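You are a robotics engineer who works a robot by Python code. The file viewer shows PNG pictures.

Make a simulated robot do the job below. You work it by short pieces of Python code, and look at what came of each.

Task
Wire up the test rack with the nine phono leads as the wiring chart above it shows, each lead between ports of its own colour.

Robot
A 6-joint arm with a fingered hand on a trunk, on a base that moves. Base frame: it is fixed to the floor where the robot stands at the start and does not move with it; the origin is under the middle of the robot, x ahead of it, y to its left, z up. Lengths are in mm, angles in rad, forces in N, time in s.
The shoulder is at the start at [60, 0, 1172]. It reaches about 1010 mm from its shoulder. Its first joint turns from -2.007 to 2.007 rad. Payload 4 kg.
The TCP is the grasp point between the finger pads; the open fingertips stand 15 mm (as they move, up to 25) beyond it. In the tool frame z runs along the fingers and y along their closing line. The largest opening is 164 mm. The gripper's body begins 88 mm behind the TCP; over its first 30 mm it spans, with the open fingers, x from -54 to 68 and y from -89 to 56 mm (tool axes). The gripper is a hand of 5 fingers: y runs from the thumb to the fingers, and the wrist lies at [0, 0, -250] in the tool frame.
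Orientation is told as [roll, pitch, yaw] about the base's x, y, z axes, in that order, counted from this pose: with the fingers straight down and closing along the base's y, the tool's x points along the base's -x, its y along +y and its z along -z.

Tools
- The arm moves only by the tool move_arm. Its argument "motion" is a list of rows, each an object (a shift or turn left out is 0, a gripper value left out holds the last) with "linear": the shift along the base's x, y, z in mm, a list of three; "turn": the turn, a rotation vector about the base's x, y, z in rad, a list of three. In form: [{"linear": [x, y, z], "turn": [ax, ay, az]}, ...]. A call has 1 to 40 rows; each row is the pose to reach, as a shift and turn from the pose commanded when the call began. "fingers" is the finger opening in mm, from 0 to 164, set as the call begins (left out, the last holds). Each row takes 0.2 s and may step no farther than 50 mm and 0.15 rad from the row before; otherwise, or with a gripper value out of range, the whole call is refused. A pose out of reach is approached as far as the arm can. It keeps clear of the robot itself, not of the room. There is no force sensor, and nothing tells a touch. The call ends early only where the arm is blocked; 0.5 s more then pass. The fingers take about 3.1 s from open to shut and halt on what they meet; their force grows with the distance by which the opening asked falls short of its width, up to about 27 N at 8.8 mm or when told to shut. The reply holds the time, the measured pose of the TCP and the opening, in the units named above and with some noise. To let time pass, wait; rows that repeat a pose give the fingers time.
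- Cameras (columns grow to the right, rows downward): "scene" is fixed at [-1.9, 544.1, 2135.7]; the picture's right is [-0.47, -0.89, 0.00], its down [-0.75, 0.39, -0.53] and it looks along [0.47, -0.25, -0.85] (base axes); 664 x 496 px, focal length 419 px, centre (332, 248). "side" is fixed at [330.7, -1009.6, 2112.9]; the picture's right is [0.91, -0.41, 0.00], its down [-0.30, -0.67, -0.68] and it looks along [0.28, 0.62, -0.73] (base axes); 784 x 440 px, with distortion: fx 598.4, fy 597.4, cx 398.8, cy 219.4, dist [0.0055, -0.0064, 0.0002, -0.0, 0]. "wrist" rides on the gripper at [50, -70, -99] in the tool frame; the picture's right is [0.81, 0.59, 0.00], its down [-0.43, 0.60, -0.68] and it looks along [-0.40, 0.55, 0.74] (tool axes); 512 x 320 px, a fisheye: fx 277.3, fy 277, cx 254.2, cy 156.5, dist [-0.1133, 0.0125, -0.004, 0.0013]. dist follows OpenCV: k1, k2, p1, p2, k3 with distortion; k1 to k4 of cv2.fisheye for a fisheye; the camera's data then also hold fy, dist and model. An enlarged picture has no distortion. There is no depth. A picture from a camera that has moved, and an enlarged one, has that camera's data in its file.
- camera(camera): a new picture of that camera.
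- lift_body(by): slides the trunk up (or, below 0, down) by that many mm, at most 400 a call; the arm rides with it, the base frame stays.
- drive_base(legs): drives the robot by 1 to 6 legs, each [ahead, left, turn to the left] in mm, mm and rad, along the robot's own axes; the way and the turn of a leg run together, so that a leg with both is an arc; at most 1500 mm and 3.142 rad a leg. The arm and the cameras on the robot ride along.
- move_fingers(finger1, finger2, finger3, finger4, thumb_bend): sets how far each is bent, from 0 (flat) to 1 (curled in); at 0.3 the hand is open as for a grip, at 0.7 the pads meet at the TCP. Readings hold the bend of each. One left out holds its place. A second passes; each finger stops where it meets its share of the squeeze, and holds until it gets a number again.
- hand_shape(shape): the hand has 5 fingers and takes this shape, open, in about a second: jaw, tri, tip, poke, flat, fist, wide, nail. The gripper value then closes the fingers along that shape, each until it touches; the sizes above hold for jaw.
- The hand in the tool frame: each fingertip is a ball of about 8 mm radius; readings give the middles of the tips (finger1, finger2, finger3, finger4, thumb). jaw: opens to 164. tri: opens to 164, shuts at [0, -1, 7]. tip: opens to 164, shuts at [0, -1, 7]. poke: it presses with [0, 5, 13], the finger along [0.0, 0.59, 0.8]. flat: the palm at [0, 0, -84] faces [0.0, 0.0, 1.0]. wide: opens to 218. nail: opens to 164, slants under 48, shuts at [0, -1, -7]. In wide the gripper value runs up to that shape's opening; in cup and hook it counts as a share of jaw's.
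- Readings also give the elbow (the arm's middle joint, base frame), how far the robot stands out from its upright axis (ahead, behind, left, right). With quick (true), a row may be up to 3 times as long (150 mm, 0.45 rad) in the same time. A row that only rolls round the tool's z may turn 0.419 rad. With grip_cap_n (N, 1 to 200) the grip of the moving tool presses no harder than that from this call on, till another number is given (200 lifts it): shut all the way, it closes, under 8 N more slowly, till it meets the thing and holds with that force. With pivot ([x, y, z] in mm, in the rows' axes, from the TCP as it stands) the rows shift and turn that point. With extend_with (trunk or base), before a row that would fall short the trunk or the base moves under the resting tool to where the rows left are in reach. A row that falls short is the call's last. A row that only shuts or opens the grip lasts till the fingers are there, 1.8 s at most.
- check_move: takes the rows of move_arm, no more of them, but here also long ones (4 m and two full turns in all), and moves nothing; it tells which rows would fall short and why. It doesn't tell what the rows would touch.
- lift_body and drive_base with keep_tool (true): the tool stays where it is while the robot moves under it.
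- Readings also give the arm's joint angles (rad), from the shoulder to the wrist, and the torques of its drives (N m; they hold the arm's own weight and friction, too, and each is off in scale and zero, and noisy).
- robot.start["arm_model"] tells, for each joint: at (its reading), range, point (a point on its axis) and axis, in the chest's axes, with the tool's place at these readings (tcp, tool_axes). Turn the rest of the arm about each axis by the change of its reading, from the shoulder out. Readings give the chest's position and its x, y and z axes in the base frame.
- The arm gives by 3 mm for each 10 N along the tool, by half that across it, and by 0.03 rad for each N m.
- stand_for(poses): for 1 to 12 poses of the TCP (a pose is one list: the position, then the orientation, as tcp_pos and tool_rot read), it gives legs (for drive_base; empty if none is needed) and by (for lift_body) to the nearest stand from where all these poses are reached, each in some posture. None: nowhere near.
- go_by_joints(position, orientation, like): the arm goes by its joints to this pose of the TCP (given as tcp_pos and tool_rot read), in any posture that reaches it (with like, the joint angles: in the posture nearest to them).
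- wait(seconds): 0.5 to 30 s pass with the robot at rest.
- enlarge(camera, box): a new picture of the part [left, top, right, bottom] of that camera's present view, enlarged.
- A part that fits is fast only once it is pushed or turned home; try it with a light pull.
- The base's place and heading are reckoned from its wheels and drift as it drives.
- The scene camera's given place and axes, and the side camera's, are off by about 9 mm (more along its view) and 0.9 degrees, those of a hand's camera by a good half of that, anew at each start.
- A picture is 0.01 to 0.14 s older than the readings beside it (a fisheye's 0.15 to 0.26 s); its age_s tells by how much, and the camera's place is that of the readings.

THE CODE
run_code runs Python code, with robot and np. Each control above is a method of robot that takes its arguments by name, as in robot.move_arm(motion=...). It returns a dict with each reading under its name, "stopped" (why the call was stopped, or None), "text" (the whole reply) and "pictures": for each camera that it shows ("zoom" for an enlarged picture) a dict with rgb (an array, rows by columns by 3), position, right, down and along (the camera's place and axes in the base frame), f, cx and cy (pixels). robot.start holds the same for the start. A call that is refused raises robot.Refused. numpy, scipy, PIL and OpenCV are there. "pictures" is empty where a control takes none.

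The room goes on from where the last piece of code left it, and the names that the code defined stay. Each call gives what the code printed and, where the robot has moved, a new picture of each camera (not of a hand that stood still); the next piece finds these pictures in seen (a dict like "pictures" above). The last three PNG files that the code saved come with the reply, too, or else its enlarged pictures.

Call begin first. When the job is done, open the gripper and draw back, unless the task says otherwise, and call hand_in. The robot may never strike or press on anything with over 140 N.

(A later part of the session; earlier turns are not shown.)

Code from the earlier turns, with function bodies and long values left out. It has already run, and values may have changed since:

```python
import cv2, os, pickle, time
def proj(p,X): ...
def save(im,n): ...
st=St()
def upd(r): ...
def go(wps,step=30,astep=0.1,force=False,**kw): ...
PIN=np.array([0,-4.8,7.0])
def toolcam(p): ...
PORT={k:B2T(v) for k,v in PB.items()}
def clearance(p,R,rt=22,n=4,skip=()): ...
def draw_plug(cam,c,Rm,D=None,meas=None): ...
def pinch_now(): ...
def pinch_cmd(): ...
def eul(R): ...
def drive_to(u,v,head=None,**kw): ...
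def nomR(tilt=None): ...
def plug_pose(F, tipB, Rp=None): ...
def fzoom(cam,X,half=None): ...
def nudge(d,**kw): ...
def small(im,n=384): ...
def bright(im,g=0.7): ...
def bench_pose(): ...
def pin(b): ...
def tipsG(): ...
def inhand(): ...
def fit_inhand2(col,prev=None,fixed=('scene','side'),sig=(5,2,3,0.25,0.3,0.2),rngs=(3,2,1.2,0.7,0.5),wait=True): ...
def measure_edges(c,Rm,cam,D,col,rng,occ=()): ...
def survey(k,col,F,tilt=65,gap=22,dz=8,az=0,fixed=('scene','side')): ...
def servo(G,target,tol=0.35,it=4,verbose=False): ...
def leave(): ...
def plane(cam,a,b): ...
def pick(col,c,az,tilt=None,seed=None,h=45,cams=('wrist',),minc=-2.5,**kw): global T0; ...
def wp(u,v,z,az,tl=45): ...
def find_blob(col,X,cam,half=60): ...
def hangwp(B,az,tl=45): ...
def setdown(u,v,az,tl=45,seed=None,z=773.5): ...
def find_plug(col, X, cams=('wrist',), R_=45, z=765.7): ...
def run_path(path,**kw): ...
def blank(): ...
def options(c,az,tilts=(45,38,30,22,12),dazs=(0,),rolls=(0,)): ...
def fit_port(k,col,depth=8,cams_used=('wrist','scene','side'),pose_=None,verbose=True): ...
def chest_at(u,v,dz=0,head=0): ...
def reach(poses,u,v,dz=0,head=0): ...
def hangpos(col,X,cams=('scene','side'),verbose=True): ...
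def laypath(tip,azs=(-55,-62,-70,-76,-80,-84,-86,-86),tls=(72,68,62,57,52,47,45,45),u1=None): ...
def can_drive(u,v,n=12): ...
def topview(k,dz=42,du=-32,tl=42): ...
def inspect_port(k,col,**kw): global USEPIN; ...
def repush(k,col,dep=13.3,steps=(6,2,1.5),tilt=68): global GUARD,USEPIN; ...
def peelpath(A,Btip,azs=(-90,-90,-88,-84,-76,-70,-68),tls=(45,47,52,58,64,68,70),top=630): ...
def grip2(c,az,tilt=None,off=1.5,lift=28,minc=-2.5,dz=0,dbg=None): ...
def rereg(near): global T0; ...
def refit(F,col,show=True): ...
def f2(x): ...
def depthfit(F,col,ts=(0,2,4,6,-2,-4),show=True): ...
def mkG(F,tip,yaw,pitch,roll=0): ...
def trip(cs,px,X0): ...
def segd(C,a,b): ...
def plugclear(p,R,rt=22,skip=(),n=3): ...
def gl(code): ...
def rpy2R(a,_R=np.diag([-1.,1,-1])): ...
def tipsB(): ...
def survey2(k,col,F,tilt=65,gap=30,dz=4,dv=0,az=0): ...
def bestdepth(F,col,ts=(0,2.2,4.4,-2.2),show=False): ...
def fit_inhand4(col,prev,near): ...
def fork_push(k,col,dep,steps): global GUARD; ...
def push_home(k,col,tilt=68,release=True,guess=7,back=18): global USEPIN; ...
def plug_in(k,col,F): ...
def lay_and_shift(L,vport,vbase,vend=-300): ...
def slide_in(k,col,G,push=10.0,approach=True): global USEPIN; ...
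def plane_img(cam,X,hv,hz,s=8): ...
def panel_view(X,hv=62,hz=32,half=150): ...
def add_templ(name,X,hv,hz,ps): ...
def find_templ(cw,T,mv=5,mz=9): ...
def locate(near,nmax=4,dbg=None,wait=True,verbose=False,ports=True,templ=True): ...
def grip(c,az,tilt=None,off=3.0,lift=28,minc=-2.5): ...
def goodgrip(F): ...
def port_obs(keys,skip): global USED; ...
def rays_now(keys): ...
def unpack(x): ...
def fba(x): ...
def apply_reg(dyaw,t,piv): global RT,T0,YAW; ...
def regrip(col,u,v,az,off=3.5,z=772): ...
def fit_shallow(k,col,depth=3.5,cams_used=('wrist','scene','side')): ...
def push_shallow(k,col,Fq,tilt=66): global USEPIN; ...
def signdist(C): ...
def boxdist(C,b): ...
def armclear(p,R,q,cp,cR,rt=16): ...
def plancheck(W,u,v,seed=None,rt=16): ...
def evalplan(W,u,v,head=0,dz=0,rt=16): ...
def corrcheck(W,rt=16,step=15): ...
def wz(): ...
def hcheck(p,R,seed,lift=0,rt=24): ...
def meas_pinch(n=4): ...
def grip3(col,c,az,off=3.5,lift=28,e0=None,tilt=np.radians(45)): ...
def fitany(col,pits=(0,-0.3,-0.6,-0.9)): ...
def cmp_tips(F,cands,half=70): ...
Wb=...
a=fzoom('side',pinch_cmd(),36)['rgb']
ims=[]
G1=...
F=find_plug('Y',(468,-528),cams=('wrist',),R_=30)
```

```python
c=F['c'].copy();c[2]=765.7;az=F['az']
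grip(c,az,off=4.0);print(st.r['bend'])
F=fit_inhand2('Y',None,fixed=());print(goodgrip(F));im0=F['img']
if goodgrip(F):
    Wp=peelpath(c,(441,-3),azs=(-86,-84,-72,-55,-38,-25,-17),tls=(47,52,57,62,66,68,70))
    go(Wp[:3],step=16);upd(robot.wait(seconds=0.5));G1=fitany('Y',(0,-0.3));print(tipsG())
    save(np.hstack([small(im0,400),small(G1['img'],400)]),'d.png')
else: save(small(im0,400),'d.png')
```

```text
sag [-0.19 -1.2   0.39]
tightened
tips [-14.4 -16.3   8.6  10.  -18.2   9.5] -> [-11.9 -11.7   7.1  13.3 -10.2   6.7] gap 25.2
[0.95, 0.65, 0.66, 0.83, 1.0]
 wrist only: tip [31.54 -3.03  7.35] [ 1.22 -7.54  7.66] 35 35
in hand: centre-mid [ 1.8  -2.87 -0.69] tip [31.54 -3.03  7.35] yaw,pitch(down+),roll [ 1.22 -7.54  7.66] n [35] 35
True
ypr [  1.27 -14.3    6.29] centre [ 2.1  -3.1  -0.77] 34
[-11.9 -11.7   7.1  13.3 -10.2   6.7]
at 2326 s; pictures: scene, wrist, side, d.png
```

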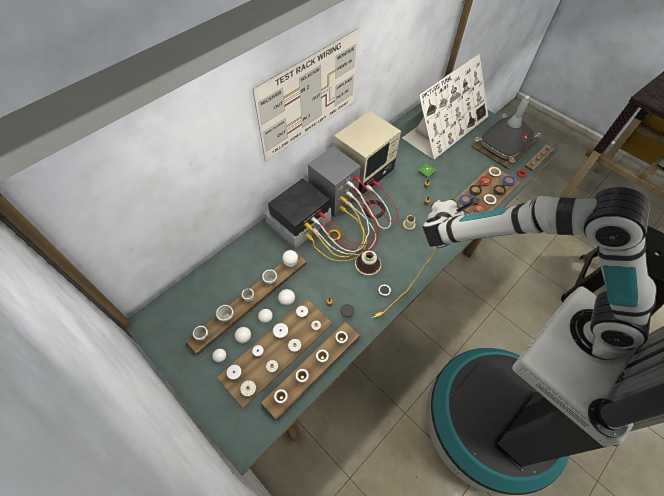

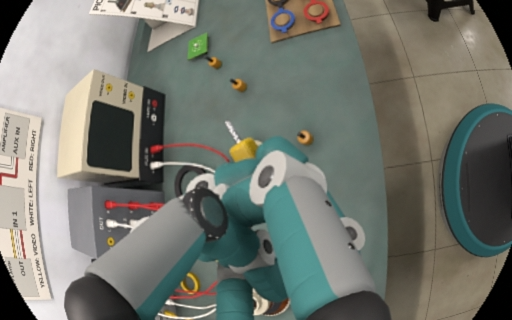

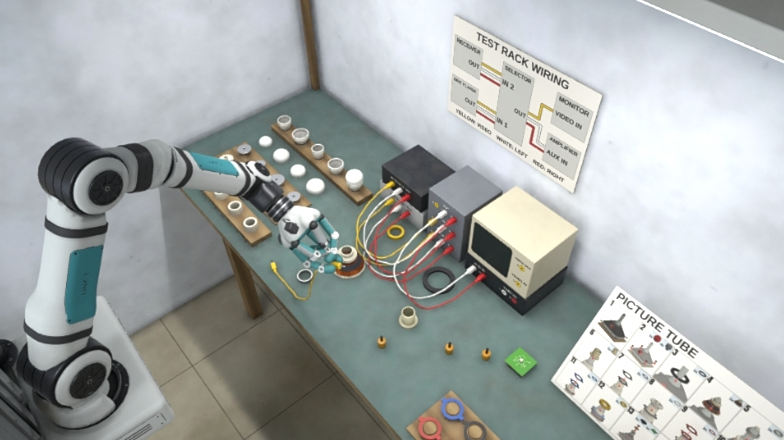

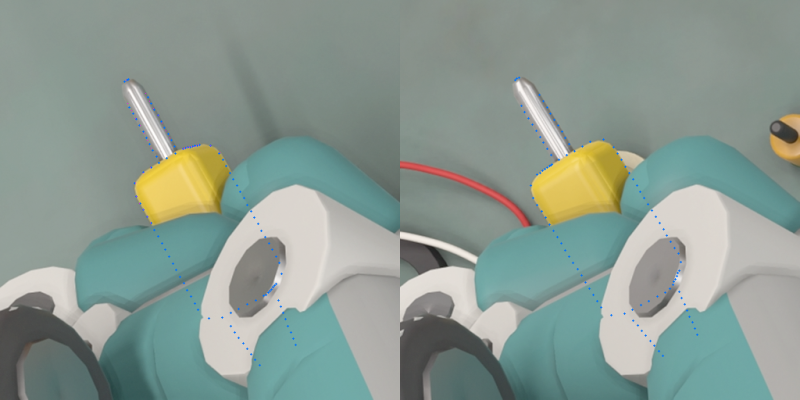

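```python
Wp=peelpath(c,(441,-3),azs=(-86,-84,-72,-52,-34,-20,-10),tls=(47,52,57,70,80,85,86),top=610)
corrcheck(Wp[3:],18)
go(Wp[3:5],step=14);go(Wp[5:],step=9);upd(robot.wait(seconds=2));G1=fitany('Y',(0,-0.3,-0.6));print(tipsG())
X,im=hangpos('Y',pinch_cmd()+[-20,0,-482]);print(X-pinch_cmd())
save(np.hstack([small(G1['img'],300),im]),'d.png')
```

```text
{'sign': 99, 'mon': 99, 'wall': 99} ('', 99) 0.11 [-0.82 -0.11  2.08 -1.75  1.   -1.14]
ypr [  2.24 -14.95   5.24] centre [ 2.   -2.53 -2.49] 34
[-11.9 -11.7   7.1  13.3 -10.2   6.7]
hanging plug [419.1 -45.3 885.5] res 2.0
[ -24.24    5.63 -484.53]
at 2338 s; pictures: scene, wrist, side, d.png
```

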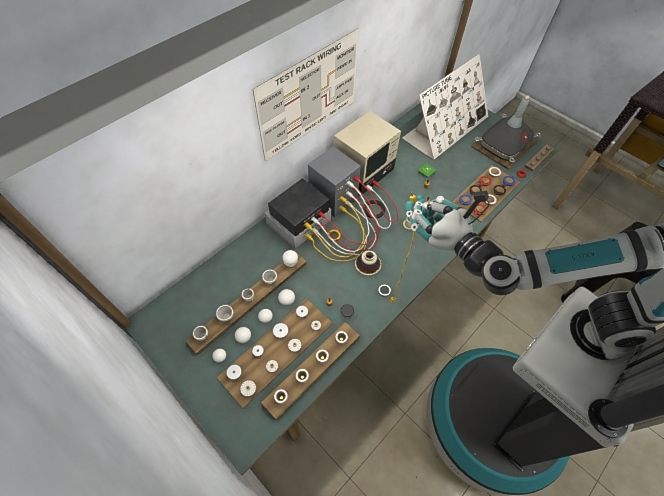

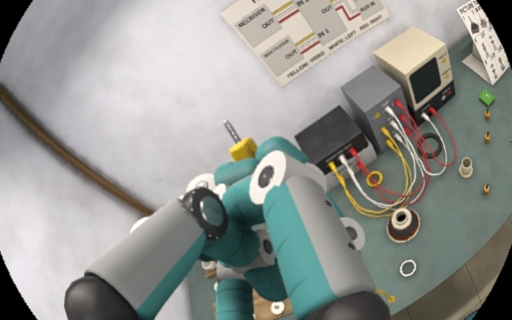

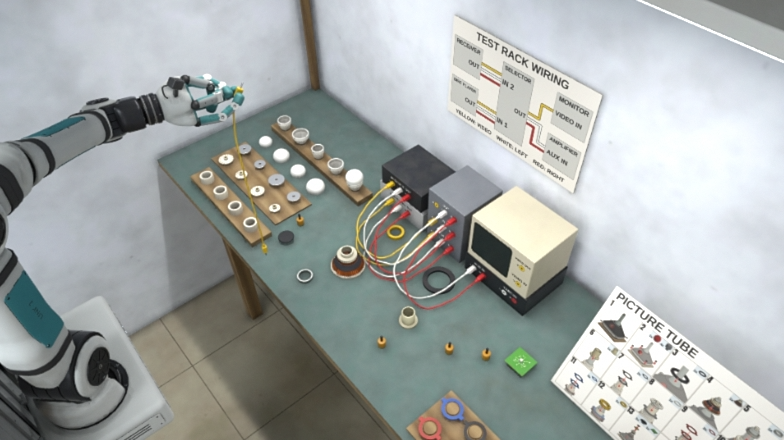

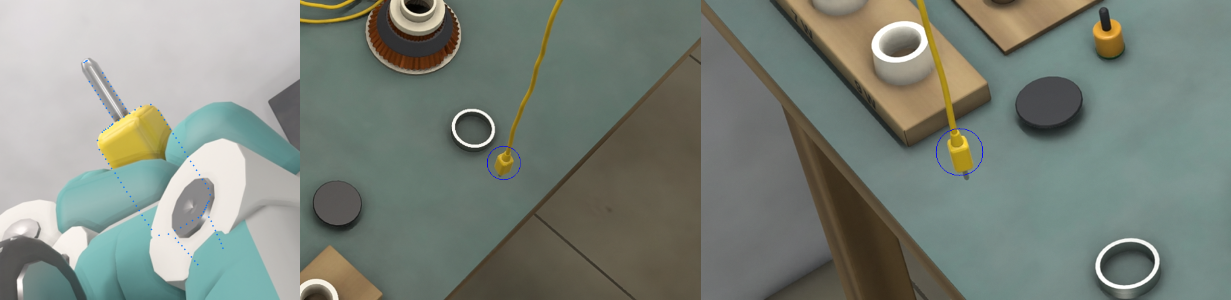

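```python
W=[wp(520,-250,1370,-22,86),wp(640,-440,1370,-35,86)]
corrcheck(W,18);go(W,step=11);upd(robot.wait(seconds=1))
r_=can_drive(-60,-545);print(r_);assert r_[1]>0.08 and r_[2]<0.01
drive_to(-60,-545,keep_tool=True)
W=[wp(720,-520,1360,-28,86),wp(800,-548,1340,-28,84)]
corrcheck(W,18);go(W,step=9);upd(robot.wait(seconds=1))
r_=can_drive(52,-545);print(r_);assert r_[1]>0.08 and r_[2]<0.01
drive_to(52,-545,keep_tool=True);upd(robot.wait(seconds=4))
G1=fitany('Y',(0,-0.3,-0.6));print(tipsG())
X,im=hangpos('Y',pinch_cmd()+[-20,10,-484]);print(X-pinch_cmd(),pinch_cmd())
save(np.hstack([small(G1['img'],300),im]),'d.png')
```

```text
{'sign': 99, 'mon': 99, 'wall': 99} ('', 99) 0.17 [-0.    0.22  1.69 -1.94  0.64 -1.07]
(array([-0.55,  0.2 ,  0.  ,  1.73, -1.66,  1.14, -1.21]), 0.27, 0.0)
base [ -63.14 -542.4     0.35] -0.022
{'sign': 99, 'mon': 99, 'wall': 99} ('', 99) 0.33 [-0.22  0.46  1.42 -1.78  0.7  -1.21]
(array([-0.27,  0.15,  0.  ,  1.84, -1.87,  0.78, -1.06]), 0.47, 0.0)
base [  49.41 -552.28    0.35] -0.023
ypr [  3.99 -19.37   9.37] centre [ 2.65 -4.14  2.72] 36
[-11.9 -11.7   7.1  13.3 -10.2   6.7]
hanging plug [ 777.7 -537.9  854.8] res 0.0
[ -22.95   11.94 -483.48] [ 800.62 -549.81 1338.33]
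at 2368 s; pictures: scene, wrist, side, d.png
```

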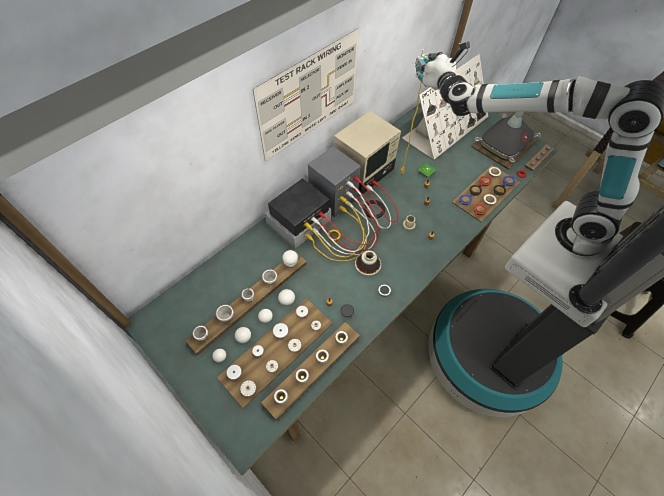

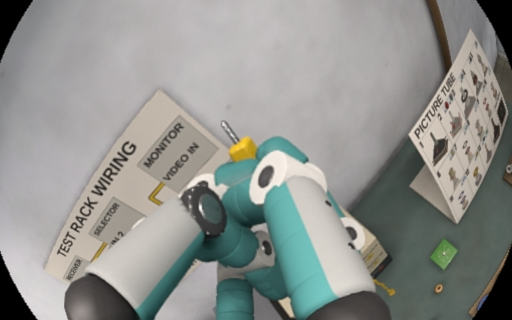

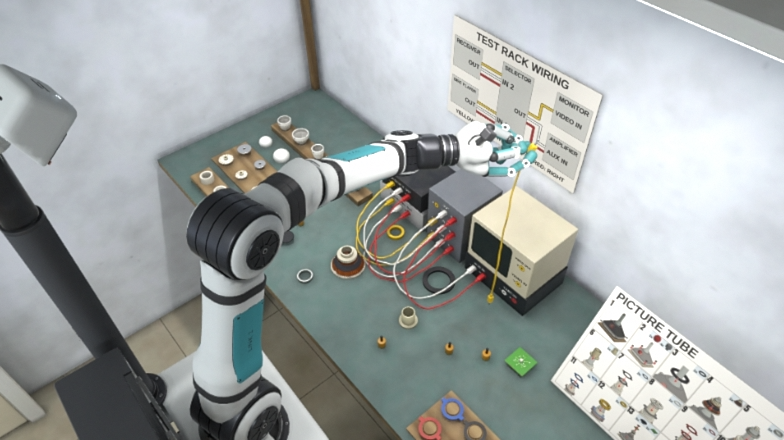

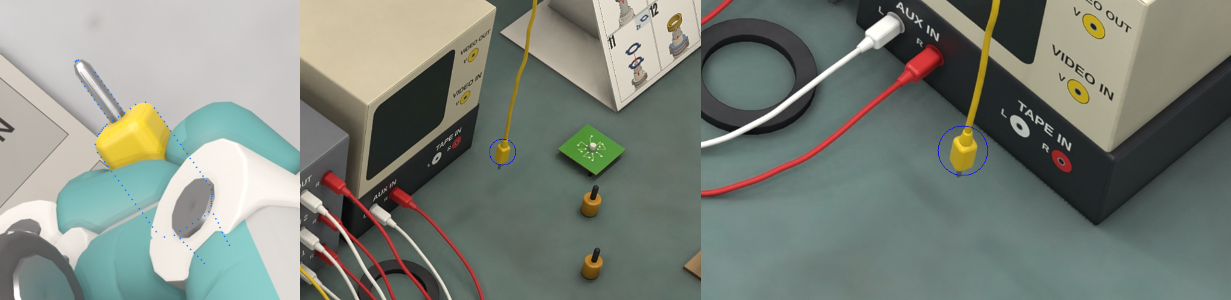

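```python
LY=[wp(820,-565,1290,-28,84),wp(816,-563,1266,-28,84),wp(779,-541,1257,-28,83),wp(754,-524,1240,-28,82),wp(722,-500,1205,-27,80),wp(705,-470,1165,-25,77),wp(705,-430,1125,-22,73),wp(730,-360,1075,-16,68),wp(760,-290,1020,-8,63),wp(775,-254,975,0,60)]
corrcheck(LY,18)
go(LY[:1],step=9);upd(robot.wait(seconds=2));go(LY[1:2],step=6);go(LY[2:4],step=10);upd(robot.wait(seconds=0.5))
go(LY[4:7],step=14);upd(robot.wait(seconds=0.5))
b=fzoom('scene',[760,-500,790],55)['rgb'];G1=fitany('Y',(0,-0.3,-0.6));print(tipsG());save(np.hstack([small(G1['img'],450),small(bright(b),450)]),'d.png')
for pit in (-10,-15,-20,-25):
    Gt=mkG(dict(G1,cams=[]) if False else dict(G1,cams=[toolcam(inhand())]),[31,-1,5-pit*0.2],0,pit,0)
    P=plug_pose(Gt,PORT['outV']+[10,0,0]);print(pit,clearance(*P,18,2),plugclear(*P,18)[:1],reach([P],49,-552))
```

```text
{'sign': 99, 'mon': 99, 'wall': 99} ('sel', 72.0) 0.37 [-0.6   0.71  1.78 -2.08  0.58 -0.66]
ypr [  3.37 -20.32   6.92] centre [ 2.78 -4.19  2.69] 35
[-11.9 -11.7   7.1  13.3 -10.2   6.7]
-10 [('sel', 7.2), ('disc', 44.8)] [('outL', 6.6)] [[([-0.47, 0.95, 1.25, -0.62, 0.46, -2.17], 0.83), ([-0.47, 0.95, 1.25, 2.52, -0.46, 0.97], 0.34)]]
-15 [('sel', 4.6), ('disc', 45.6)] [('outL', 7.8)] [[([-0.46, 0.98, 1.16, -0.42, 0.56, -2.38], 0.63), ([-0.46, 0.98, 1.16, 2.72, -0.56, 0.77], 0.14)]]
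-20 [('sel', 2.0), ('disc', 46.5)] [('outL', 9.0)] [[([-0.44, 1.02, 1.05, -0.29, 0.69, -2.51], 0.49), ([-0.44, 1.02, 1.05, 2.85, -0.69, 0.63], 0.01)]]
-25 [('sel', -0.6), ('disc', 47.3)] [('outL', 9.5)] [[([-0.43, 1.08, 0.91, -0.19, 0.83, -2.6], 0.4), ([-0.43, 1.08, 0.91, 2.95, -0.83, 0.54], -0.09)]]
at 2380 s; pictures: scene, wrist, side, d.png
```

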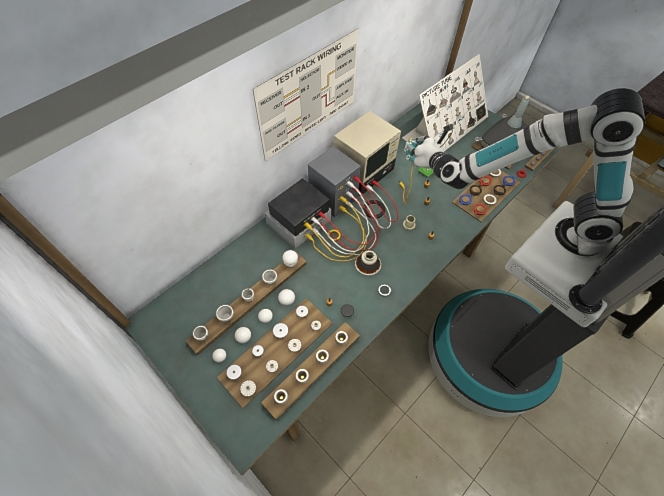

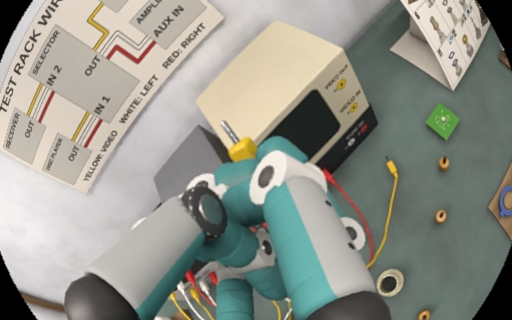

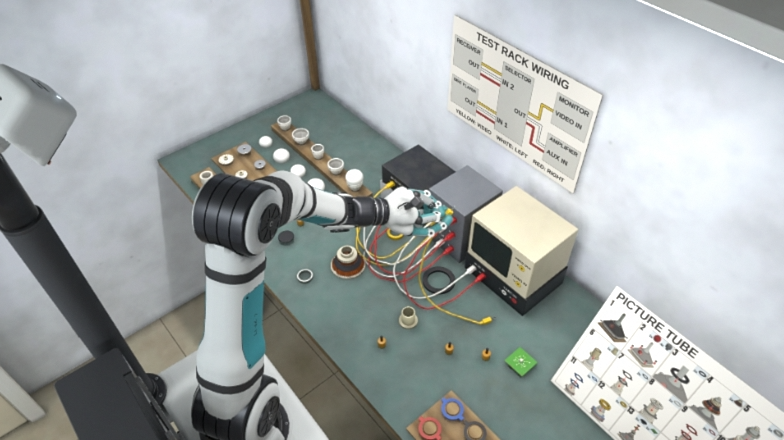

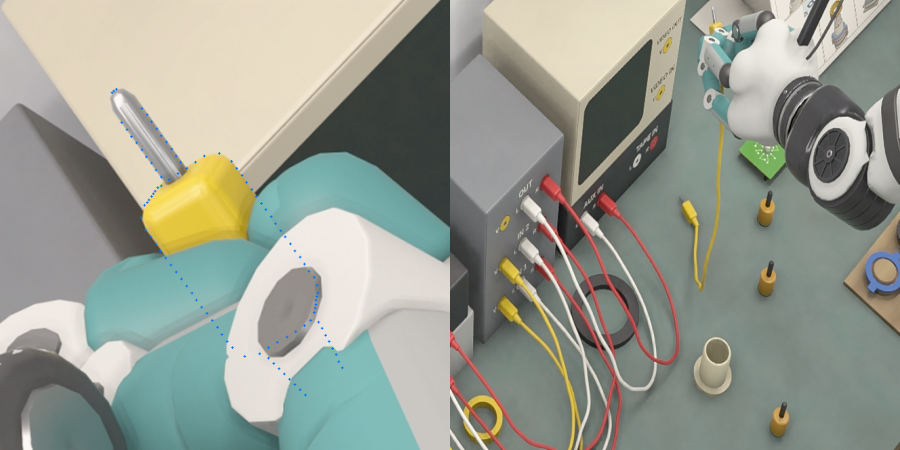

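```python
go([wp(760,-430,1085,-22,55)],step=14)
r_=can_drive(110,-552);print(r_);assert r_[1]>0.08
drive_to(110,-552,keep_tool=True)
W=[wp(850,-432,1050,-24,40),wp(930,-450,1035,-25,30),wp(945,-456,1012,-25,26)]
corrcheck(W+[wp(948,-457,999,-25,26)],22)
go(W,step=12);upd(robot.wait(seconds=0.6));G1=fitany('Y',(0,-0.3,-0.6));print(tipsG(),tipsB(),pinch_now()-pinch_cmd())
pt,Rt=bench_pose();print(pt+Rt@G1['c'],eul(Rt@G1['R']))
b=fzoom('side',pinch_cmd()+[-20,0,-10],40)['rgb'];save(np.hstack([small(G1['img'],450),small(b,450)]),'d.png')
```

```text
(array([-0.47,  0.26,  0.  ,  2.09, -1.53,  0.65, -1.05]), 0.48, 0.0)
base [ 115.15 -544.03    0.35] -0.023
{'sign': 99, 'mon': 5.4, 'wall': 76.8} ('sel', 79.2) 0.53 [-0.21  0.95  0.99 -0.35  0.85 -2.34]
ypr [  4.15 -21.76   7.93] centre [ 2.7  -4.12  1.56] 31
[-11.9 -11.7   7.1  13.3 -10.2   6.7] [[ 945.06 -470.36 1016.85]
 [ 954.7  -447.05 1015.8 ]] [-0.93  0.82  1.86]
[ 950.79 -463.69 1017.35] [-21.26  -2.92   9.2 ]
at 2389 s; pictures: scene, wrist, side, d.png
```

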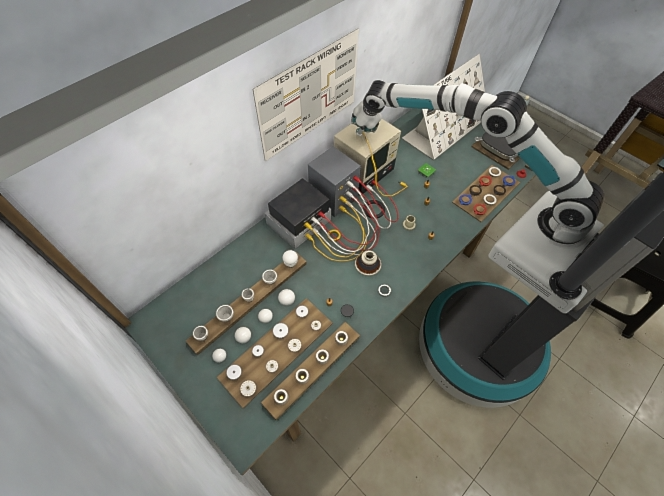

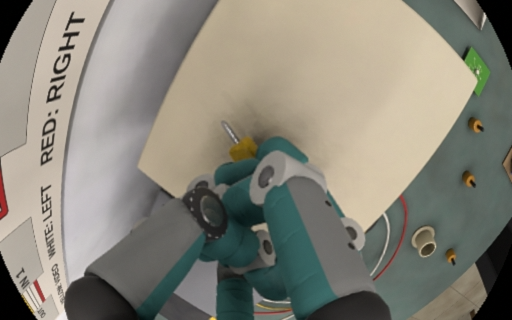

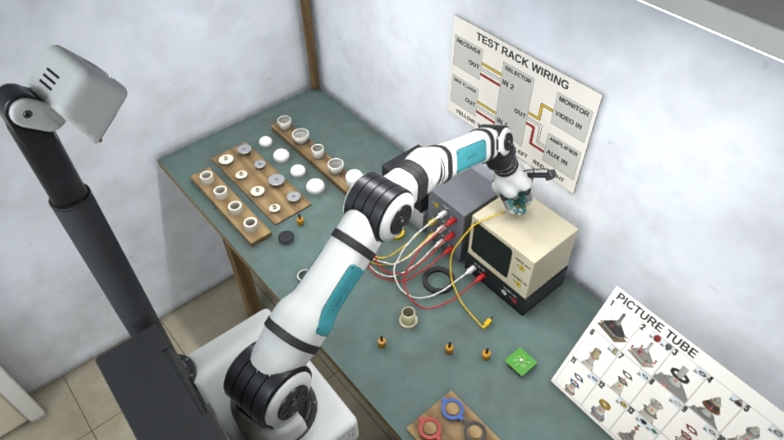

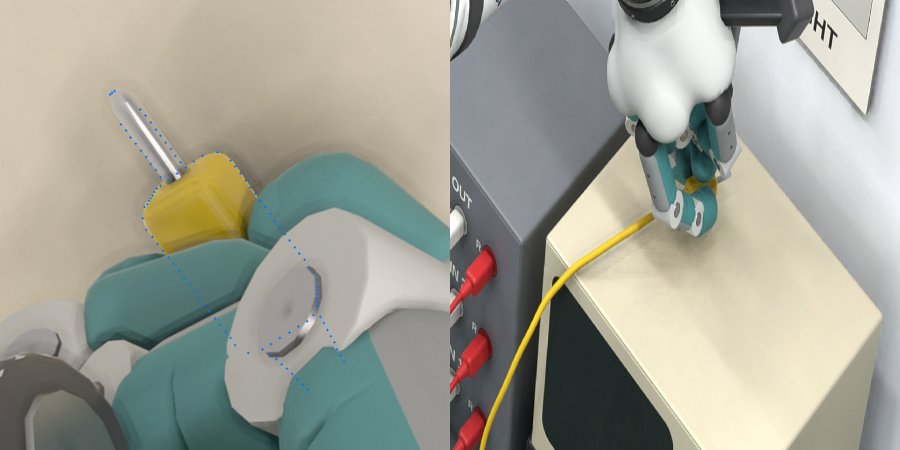

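```python
W=[wp(966,-474,1008,-25,27),wp(968,-475,995,-25,27)]
corrcheck(W,22)
go(W,step=6);upd(robot.wait(seconds=0.5));print(tipsB())
pin(0.625);upd(robot.wait(seconds=0.6));a=inhand()['rgb'];print(tipsG(),tipsB())
nudge([0,0,2.5],step=3);pin(0.6);upd(robot.wait(seconds=0.6))
go([wp(966,-474,1020,-25,29)],step=7);pin(0.605);go([wp(945,-464,1042,-25,45)],step=12);upd(robot.wait(seconds=1))
F=find_plug('Y',(972,-477),cams=('wrist',),R_=30,z=991.5);e0=pinch_cmd()-pinch_now();print(e0)
save(np.hstack([small(a,400),small(F['img'],400)]),'d.png')
```

```text
{'sign': 99, 'mon': 1.4, 'wall': 57.7} ('sel', 90.2) 0.54 [-0.18  1.    0.91 -0.34  0.86 -2.37]
[[ 968.19 -490.27 1000.17]
 [ 977.81 -466.95  999.13]]
[-13.4 -19.4   6.8  15.7 -20.2   5.5] [[ 958.62 -488.45  996.63]
 [ 972.12 -462.64  995.84]]
coarse 0.9 [ 974.  -478.5  991.5] -18
plug [ 971.97 -478.54  991.24] ypr [-25.53   0.79   1.02] [73] 53
[ 0.71  0.06 -1.34]
at 2399 s; pictures: scene, wrist, side, d.png
```

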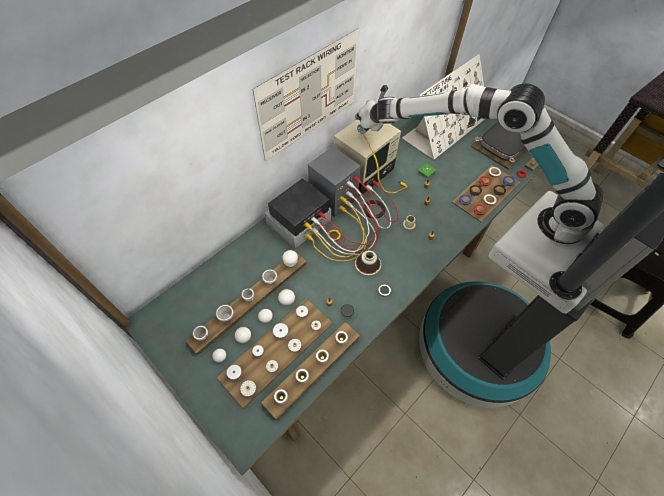

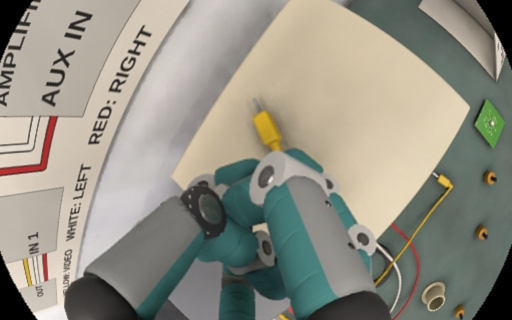

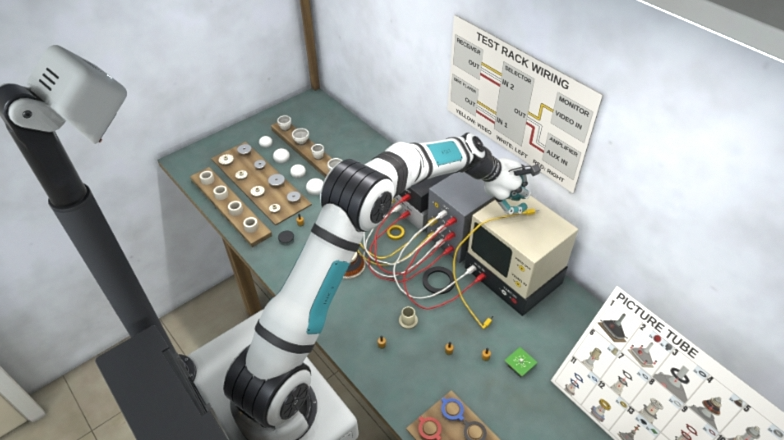

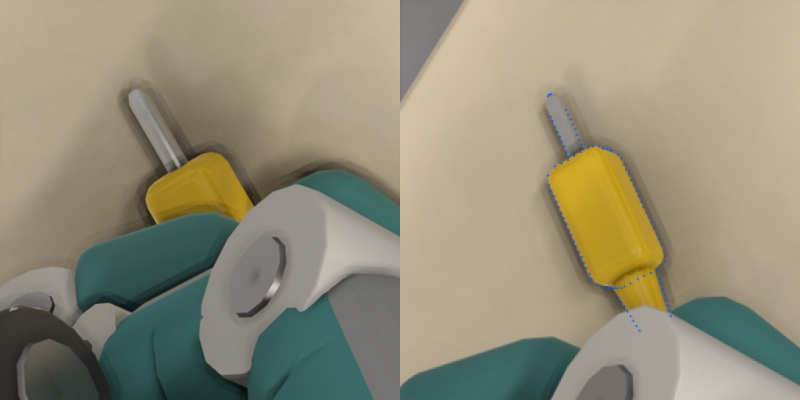

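```python
c=F['c'].copy();c[2]=991.5;az=F['az']
grip3('Y',c,az,off=4.0,e0=e0,lift=20);print(st.r['bend'])
F=fit_inhand2('Y',None,fixed=());print(goodgrip(F))
a=fzoom('side',pinch_cmd(),36)['rgb'];save(np.hstack([small(F['img'],400),small(a,400)]),'d.png')
```

```text
offsets [[0.7, -0.1, -0.4], [0.7, 0.1, -1.3], [0.9, -0.9, -0.1], [0.4, 0.6, -0.2]]
tips [ -9.8 -10.8   7.8  12.8 -11.    9.4] -> [ -9.8 -10.8   7.8  12.8 -11.    9.4] gap 22.7
[0.95, 0.65, 0.66, 0.83, 1.0]
 wrist only: tip [35.13 -1.   -2.07] [1.45 3.22 9.22] 37 34
in hand: centre-mid [ 3.98 -0.14 -4.18] tip [35.13 -1.   -2.07] yaw,pitch(down+),roll [1.45 3.22 9.22] n [37] 34
True
at 2411 s; pictures: scene, wrist, side, d.png
```

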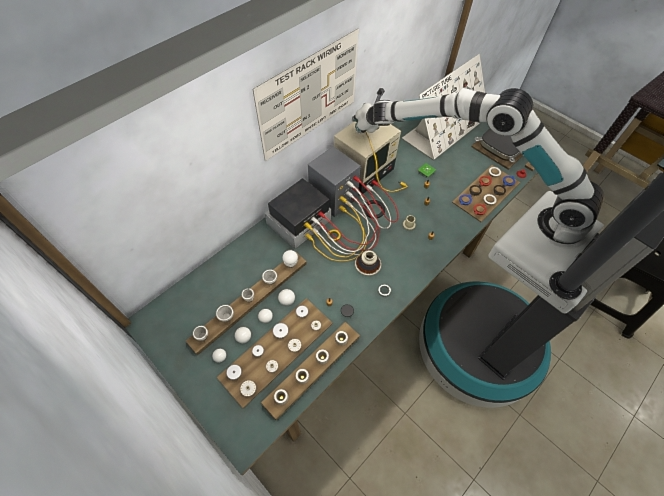

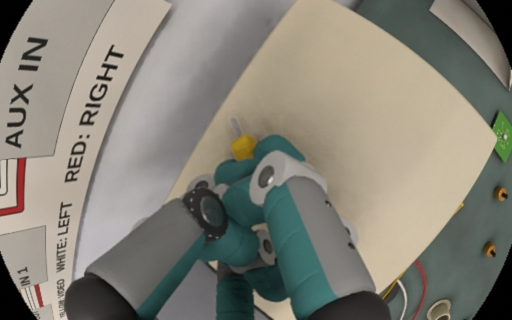

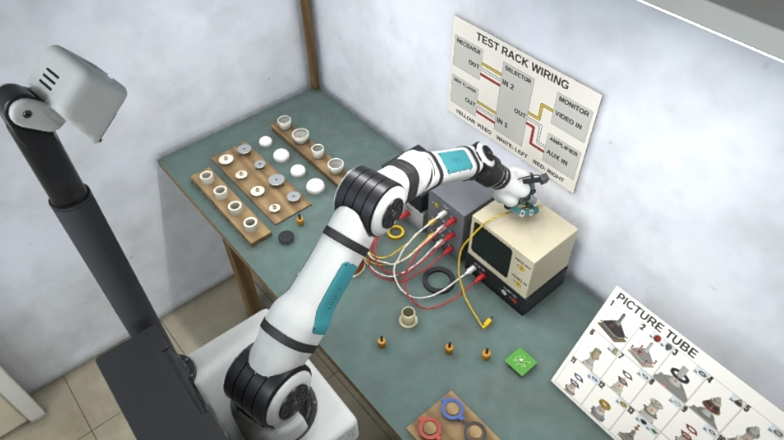

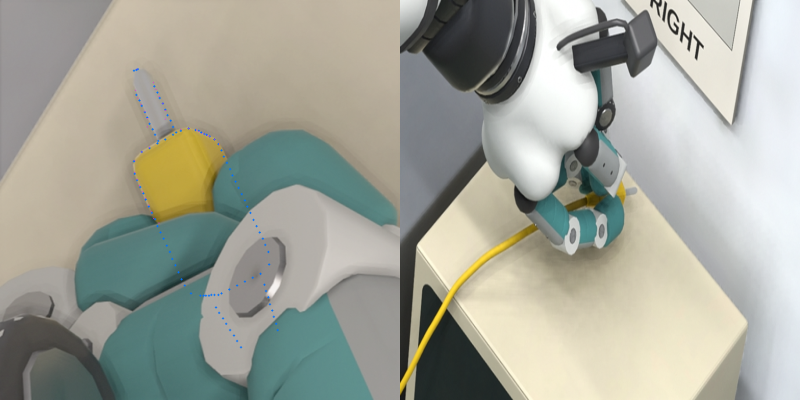

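```python
W=[wp(945,-466,1030,-25,45),wp(860,-435,1050,-20,48),wp(775,-385,1045,-14,53),wp(745,-310,1020,-8,57),wp(755,-255,990,-2,60),wp(778,-249,968,0,60)]
corrcheck(W,18)
print(evalplan([plug_pose(F,PORT['outV']+[-12,0,0]),plug_pose(F,PORT['outV']+[10,0,0])],115,-544,head=-0.023))
go(W,step=15);upd(robot.wait(seconds=0.6))
print(rereg(PORT['outV']))
F=fit_inhand2('Y',F,fixed=());print(goodgrip(F))
b=fzoom('scene',[740,-380,820],60)['rgb'];save(np.hstack([small(F['img'],450),small(b,450)]),'d.png')
```

```text
{'sign': 99, 'mon': 26.0, 'wall': 80.0} ('sel', 67.8) 0.49 [-0.67  0.64  1.94 -2.11  0.66 -0.56]
[{'q0': array([-0.61,  0.75,  1.74, -1.76,  0.45, -0.92]), 'q1': array([-0.59,  0.79,  1.67, -1.71,  0.43, -1.  ]), 'm': 0.83, 'e': 0.0, 's6': 0.43, 'jump': 0.08, 'sign': 99, 'mon': 94.0, 'wall': 99}, {'q0': array([-0.61,  0.75,  1.74,  1.38, -0.45,  2.22]), 'q1': array([-0.59,  0.79,  1.67,  1.43, -0.43,  2.15]), 'm': 0.78, 'e': 0.0, 's6': 0.43, 'jump': 0.08, 'sign': 99, 'mon': 94.0, 'wall': 99}]
(array([-0.54,  4.25, -0.04]), 3)
 wrist only: tip [35.07 -1.52 -1.39] [1.25 5.26 6.7 ] 36 29
in hand: centre-mid [ 3.99 -0.57 -2.59] tip [35.07 -1.52 -1.39] yaw,pitch(down+),roll [1.25 5.26 6.7 ] n [36] 29
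True
at 2419 s; pictures: scene, wrist, side, d.png
```

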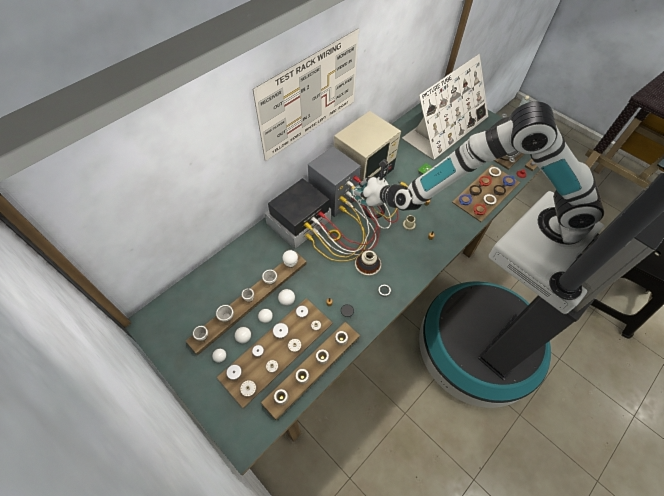

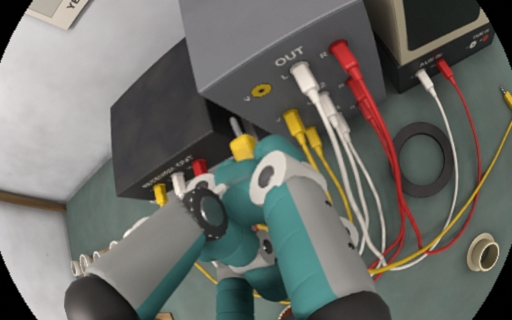

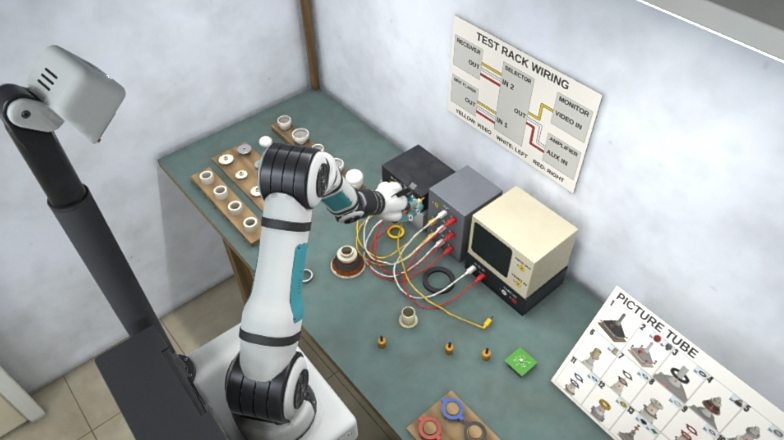

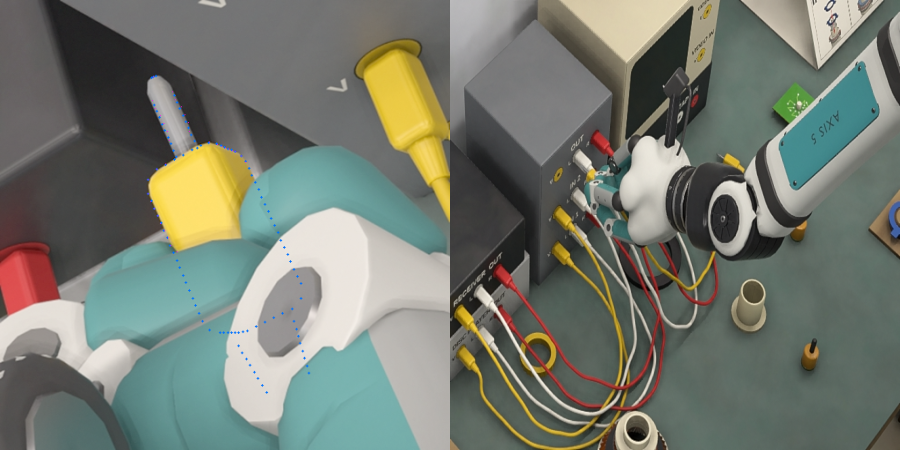

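```python
print(rereg(PORT['outV']))
F=survey2('outV','Y',F,tilt=62,gap=24,dz=14,dv=0);save(F['img'],'a.png')
Rn=nomR();tp=Rn.T@(F['tip']-PIN);y_,p_,_=eul(Rn.T@F['R']);print(tp,y_,p_)
save(cmp_tips(F,[(tp+d*np.array([0.25,0.5,-1.08]),y_,p_) for d in (-1,0,1)]),'d.png')
```

```text
(array([-0.13,  0.9 , -0.01]), 3)
ports 3 drift [0.24 0.72 0.49] | centre-mid [ 3.81 -0.97 -2.08] tip [34.88 -1.47 -0.84] ypr [2.27 5.19 7.94] n [36, 14, 32] 53
    0 [34.87 -1.42 -0.85] [2.42 5.24 8.  ] 51 [36, 14, 32]
    2.2 [35.15  0.41 -4.95] [ 4.74 10.02  3.86] 51 [36, 31, 28]
    4.4 [35.11  0.45 -5.03] [ 4.92 10.19  3.43] 50 [36, 31, 28]
    -2.2 [34.88 -1.46 -0.85] [2.27 5.22 8.16] 53 [36, 14, 32]
best: tip [35.15  0.41 -4.95] ypr [ 4.74 10.02  3.86] 51 [36, 31, 28]
[35.15  0.41 -4.95] 4.744053958388526 10.01563587611449
at 2421 s; pictures: scene, wrist, side, a.png, d.png
```

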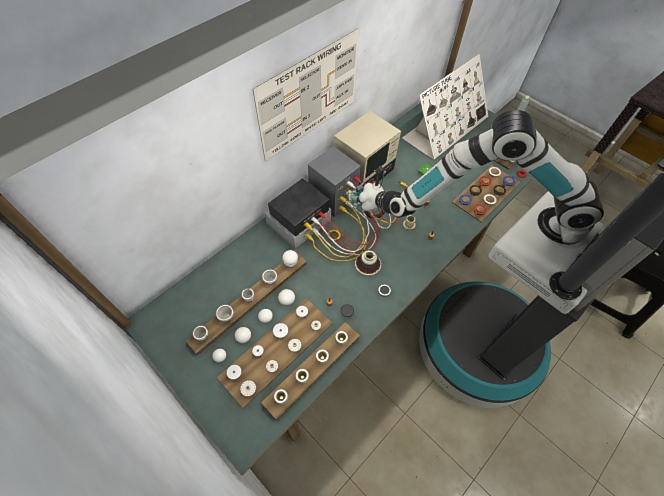

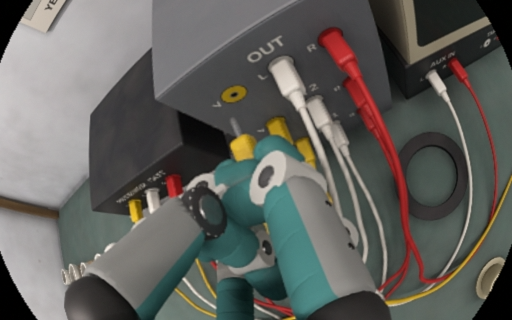

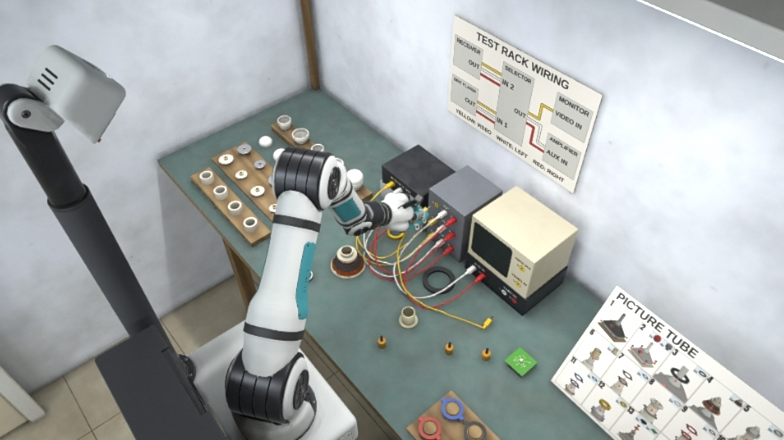

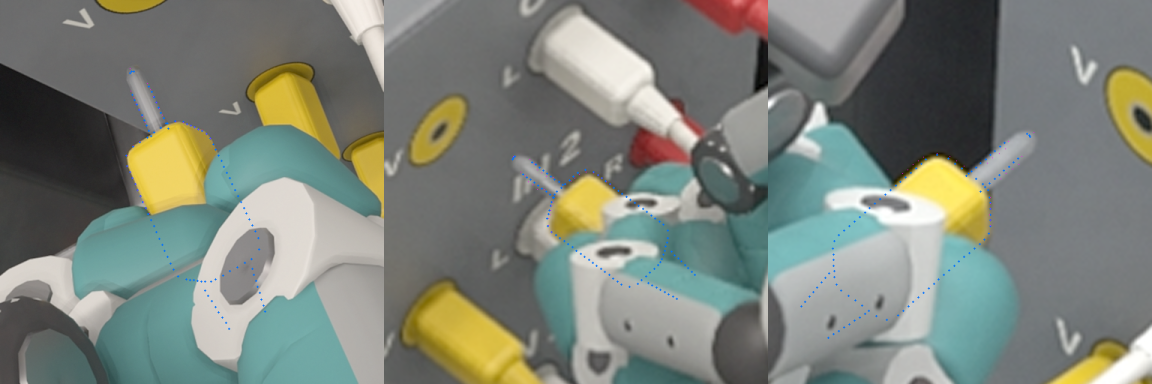

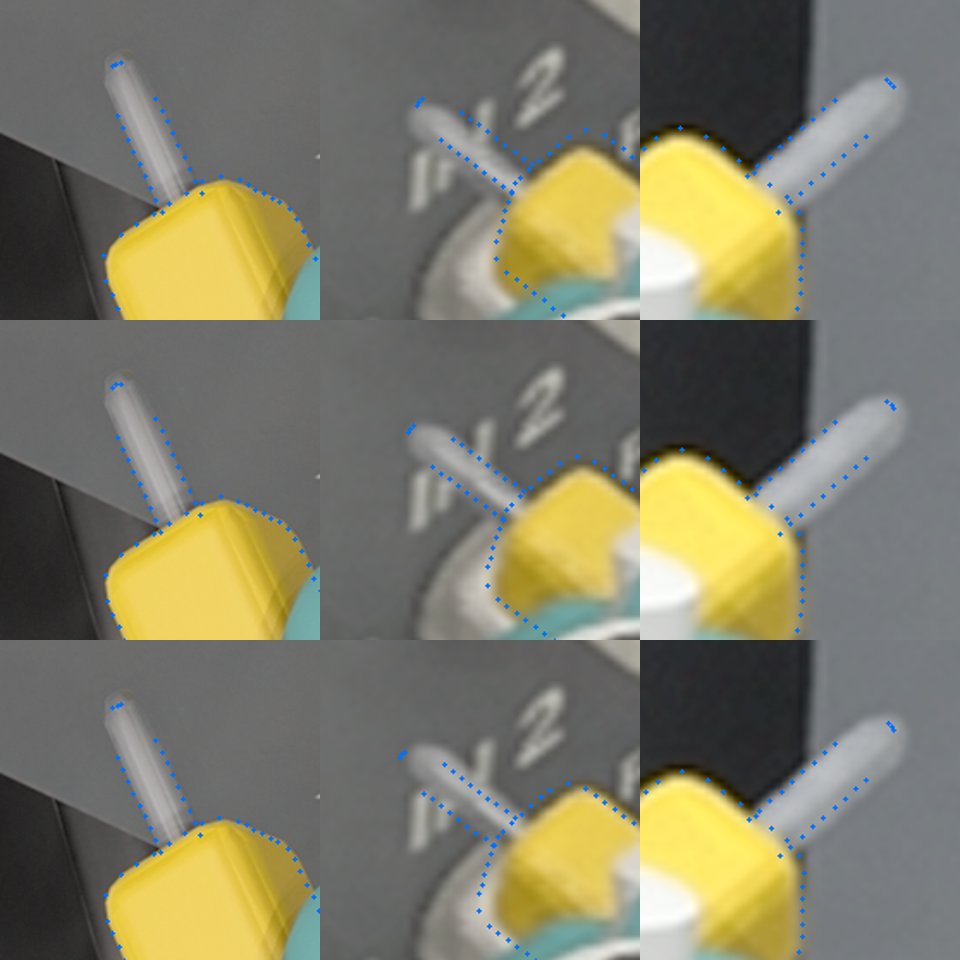

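```python
F1=F
F=survey2('outV','Y',F,tilt=66,gap=22,dz=34,dv=4)
pt,Rt,n=locate(PORT['outV']);ims=[]
for c_ in F['cams']:
    im=bright(draw_plug(c_,F['c'],F['R']));u=proj(c_,Rt.T@(PORT['outV']-pt))[0];cv2.drawMarker(im,(int(round(u[0])),int(round(u[1]))),(0,255,0),cv2.MARKER_CROSS,9,1);ims.append(small(im,480))
save(np.hstack(ims),'a.png')
tp=Rn.T@(F['tip']-PIN);y_,p_,_=eul(Rn.T@F['R']);print(tp,y_,p_)
save(cmp_tips(F,[(tp+d*np.array([0.25,0.5,-1.08]),y_,p_) for d in (-1,0,1)]),'d.png')
```

```text
ports 3 drift [-0.4  -0.67 -0.26] | centre-mid [ 3.3  -1.87  0.27] tip [34.39 -2.53  1.67] ypr [1.91 4.84 9.37] n [36, 19, 27] 58
    0 [34.42 -2.44  1.47] [2.01 5.09 9.23] 60 [36, 19, 27]
    2.2 [35.   -1.52 -0.86] [1.69 5.37 6.15] 53 [36, 17, 34]
    4.4 [35.72 -0.12 -3.93] [2.45 6.84 2.94] 55 [36, 27, 35]
    -2.2 [35.76 -0.13 -3.92] [2.31 6.57 3.2 ] 56 [36, 27, 35]
best: tip [35.76 -0.13 -3.92] ypr [2.31 6.57 3.2 ] 56 [36, 27, 35]
[35.76 -0.13 -3.92] 2.308685967794428 6.5663258777352675
at 2423 s; pictures: scene, wrist, side, a.png, d.png
```

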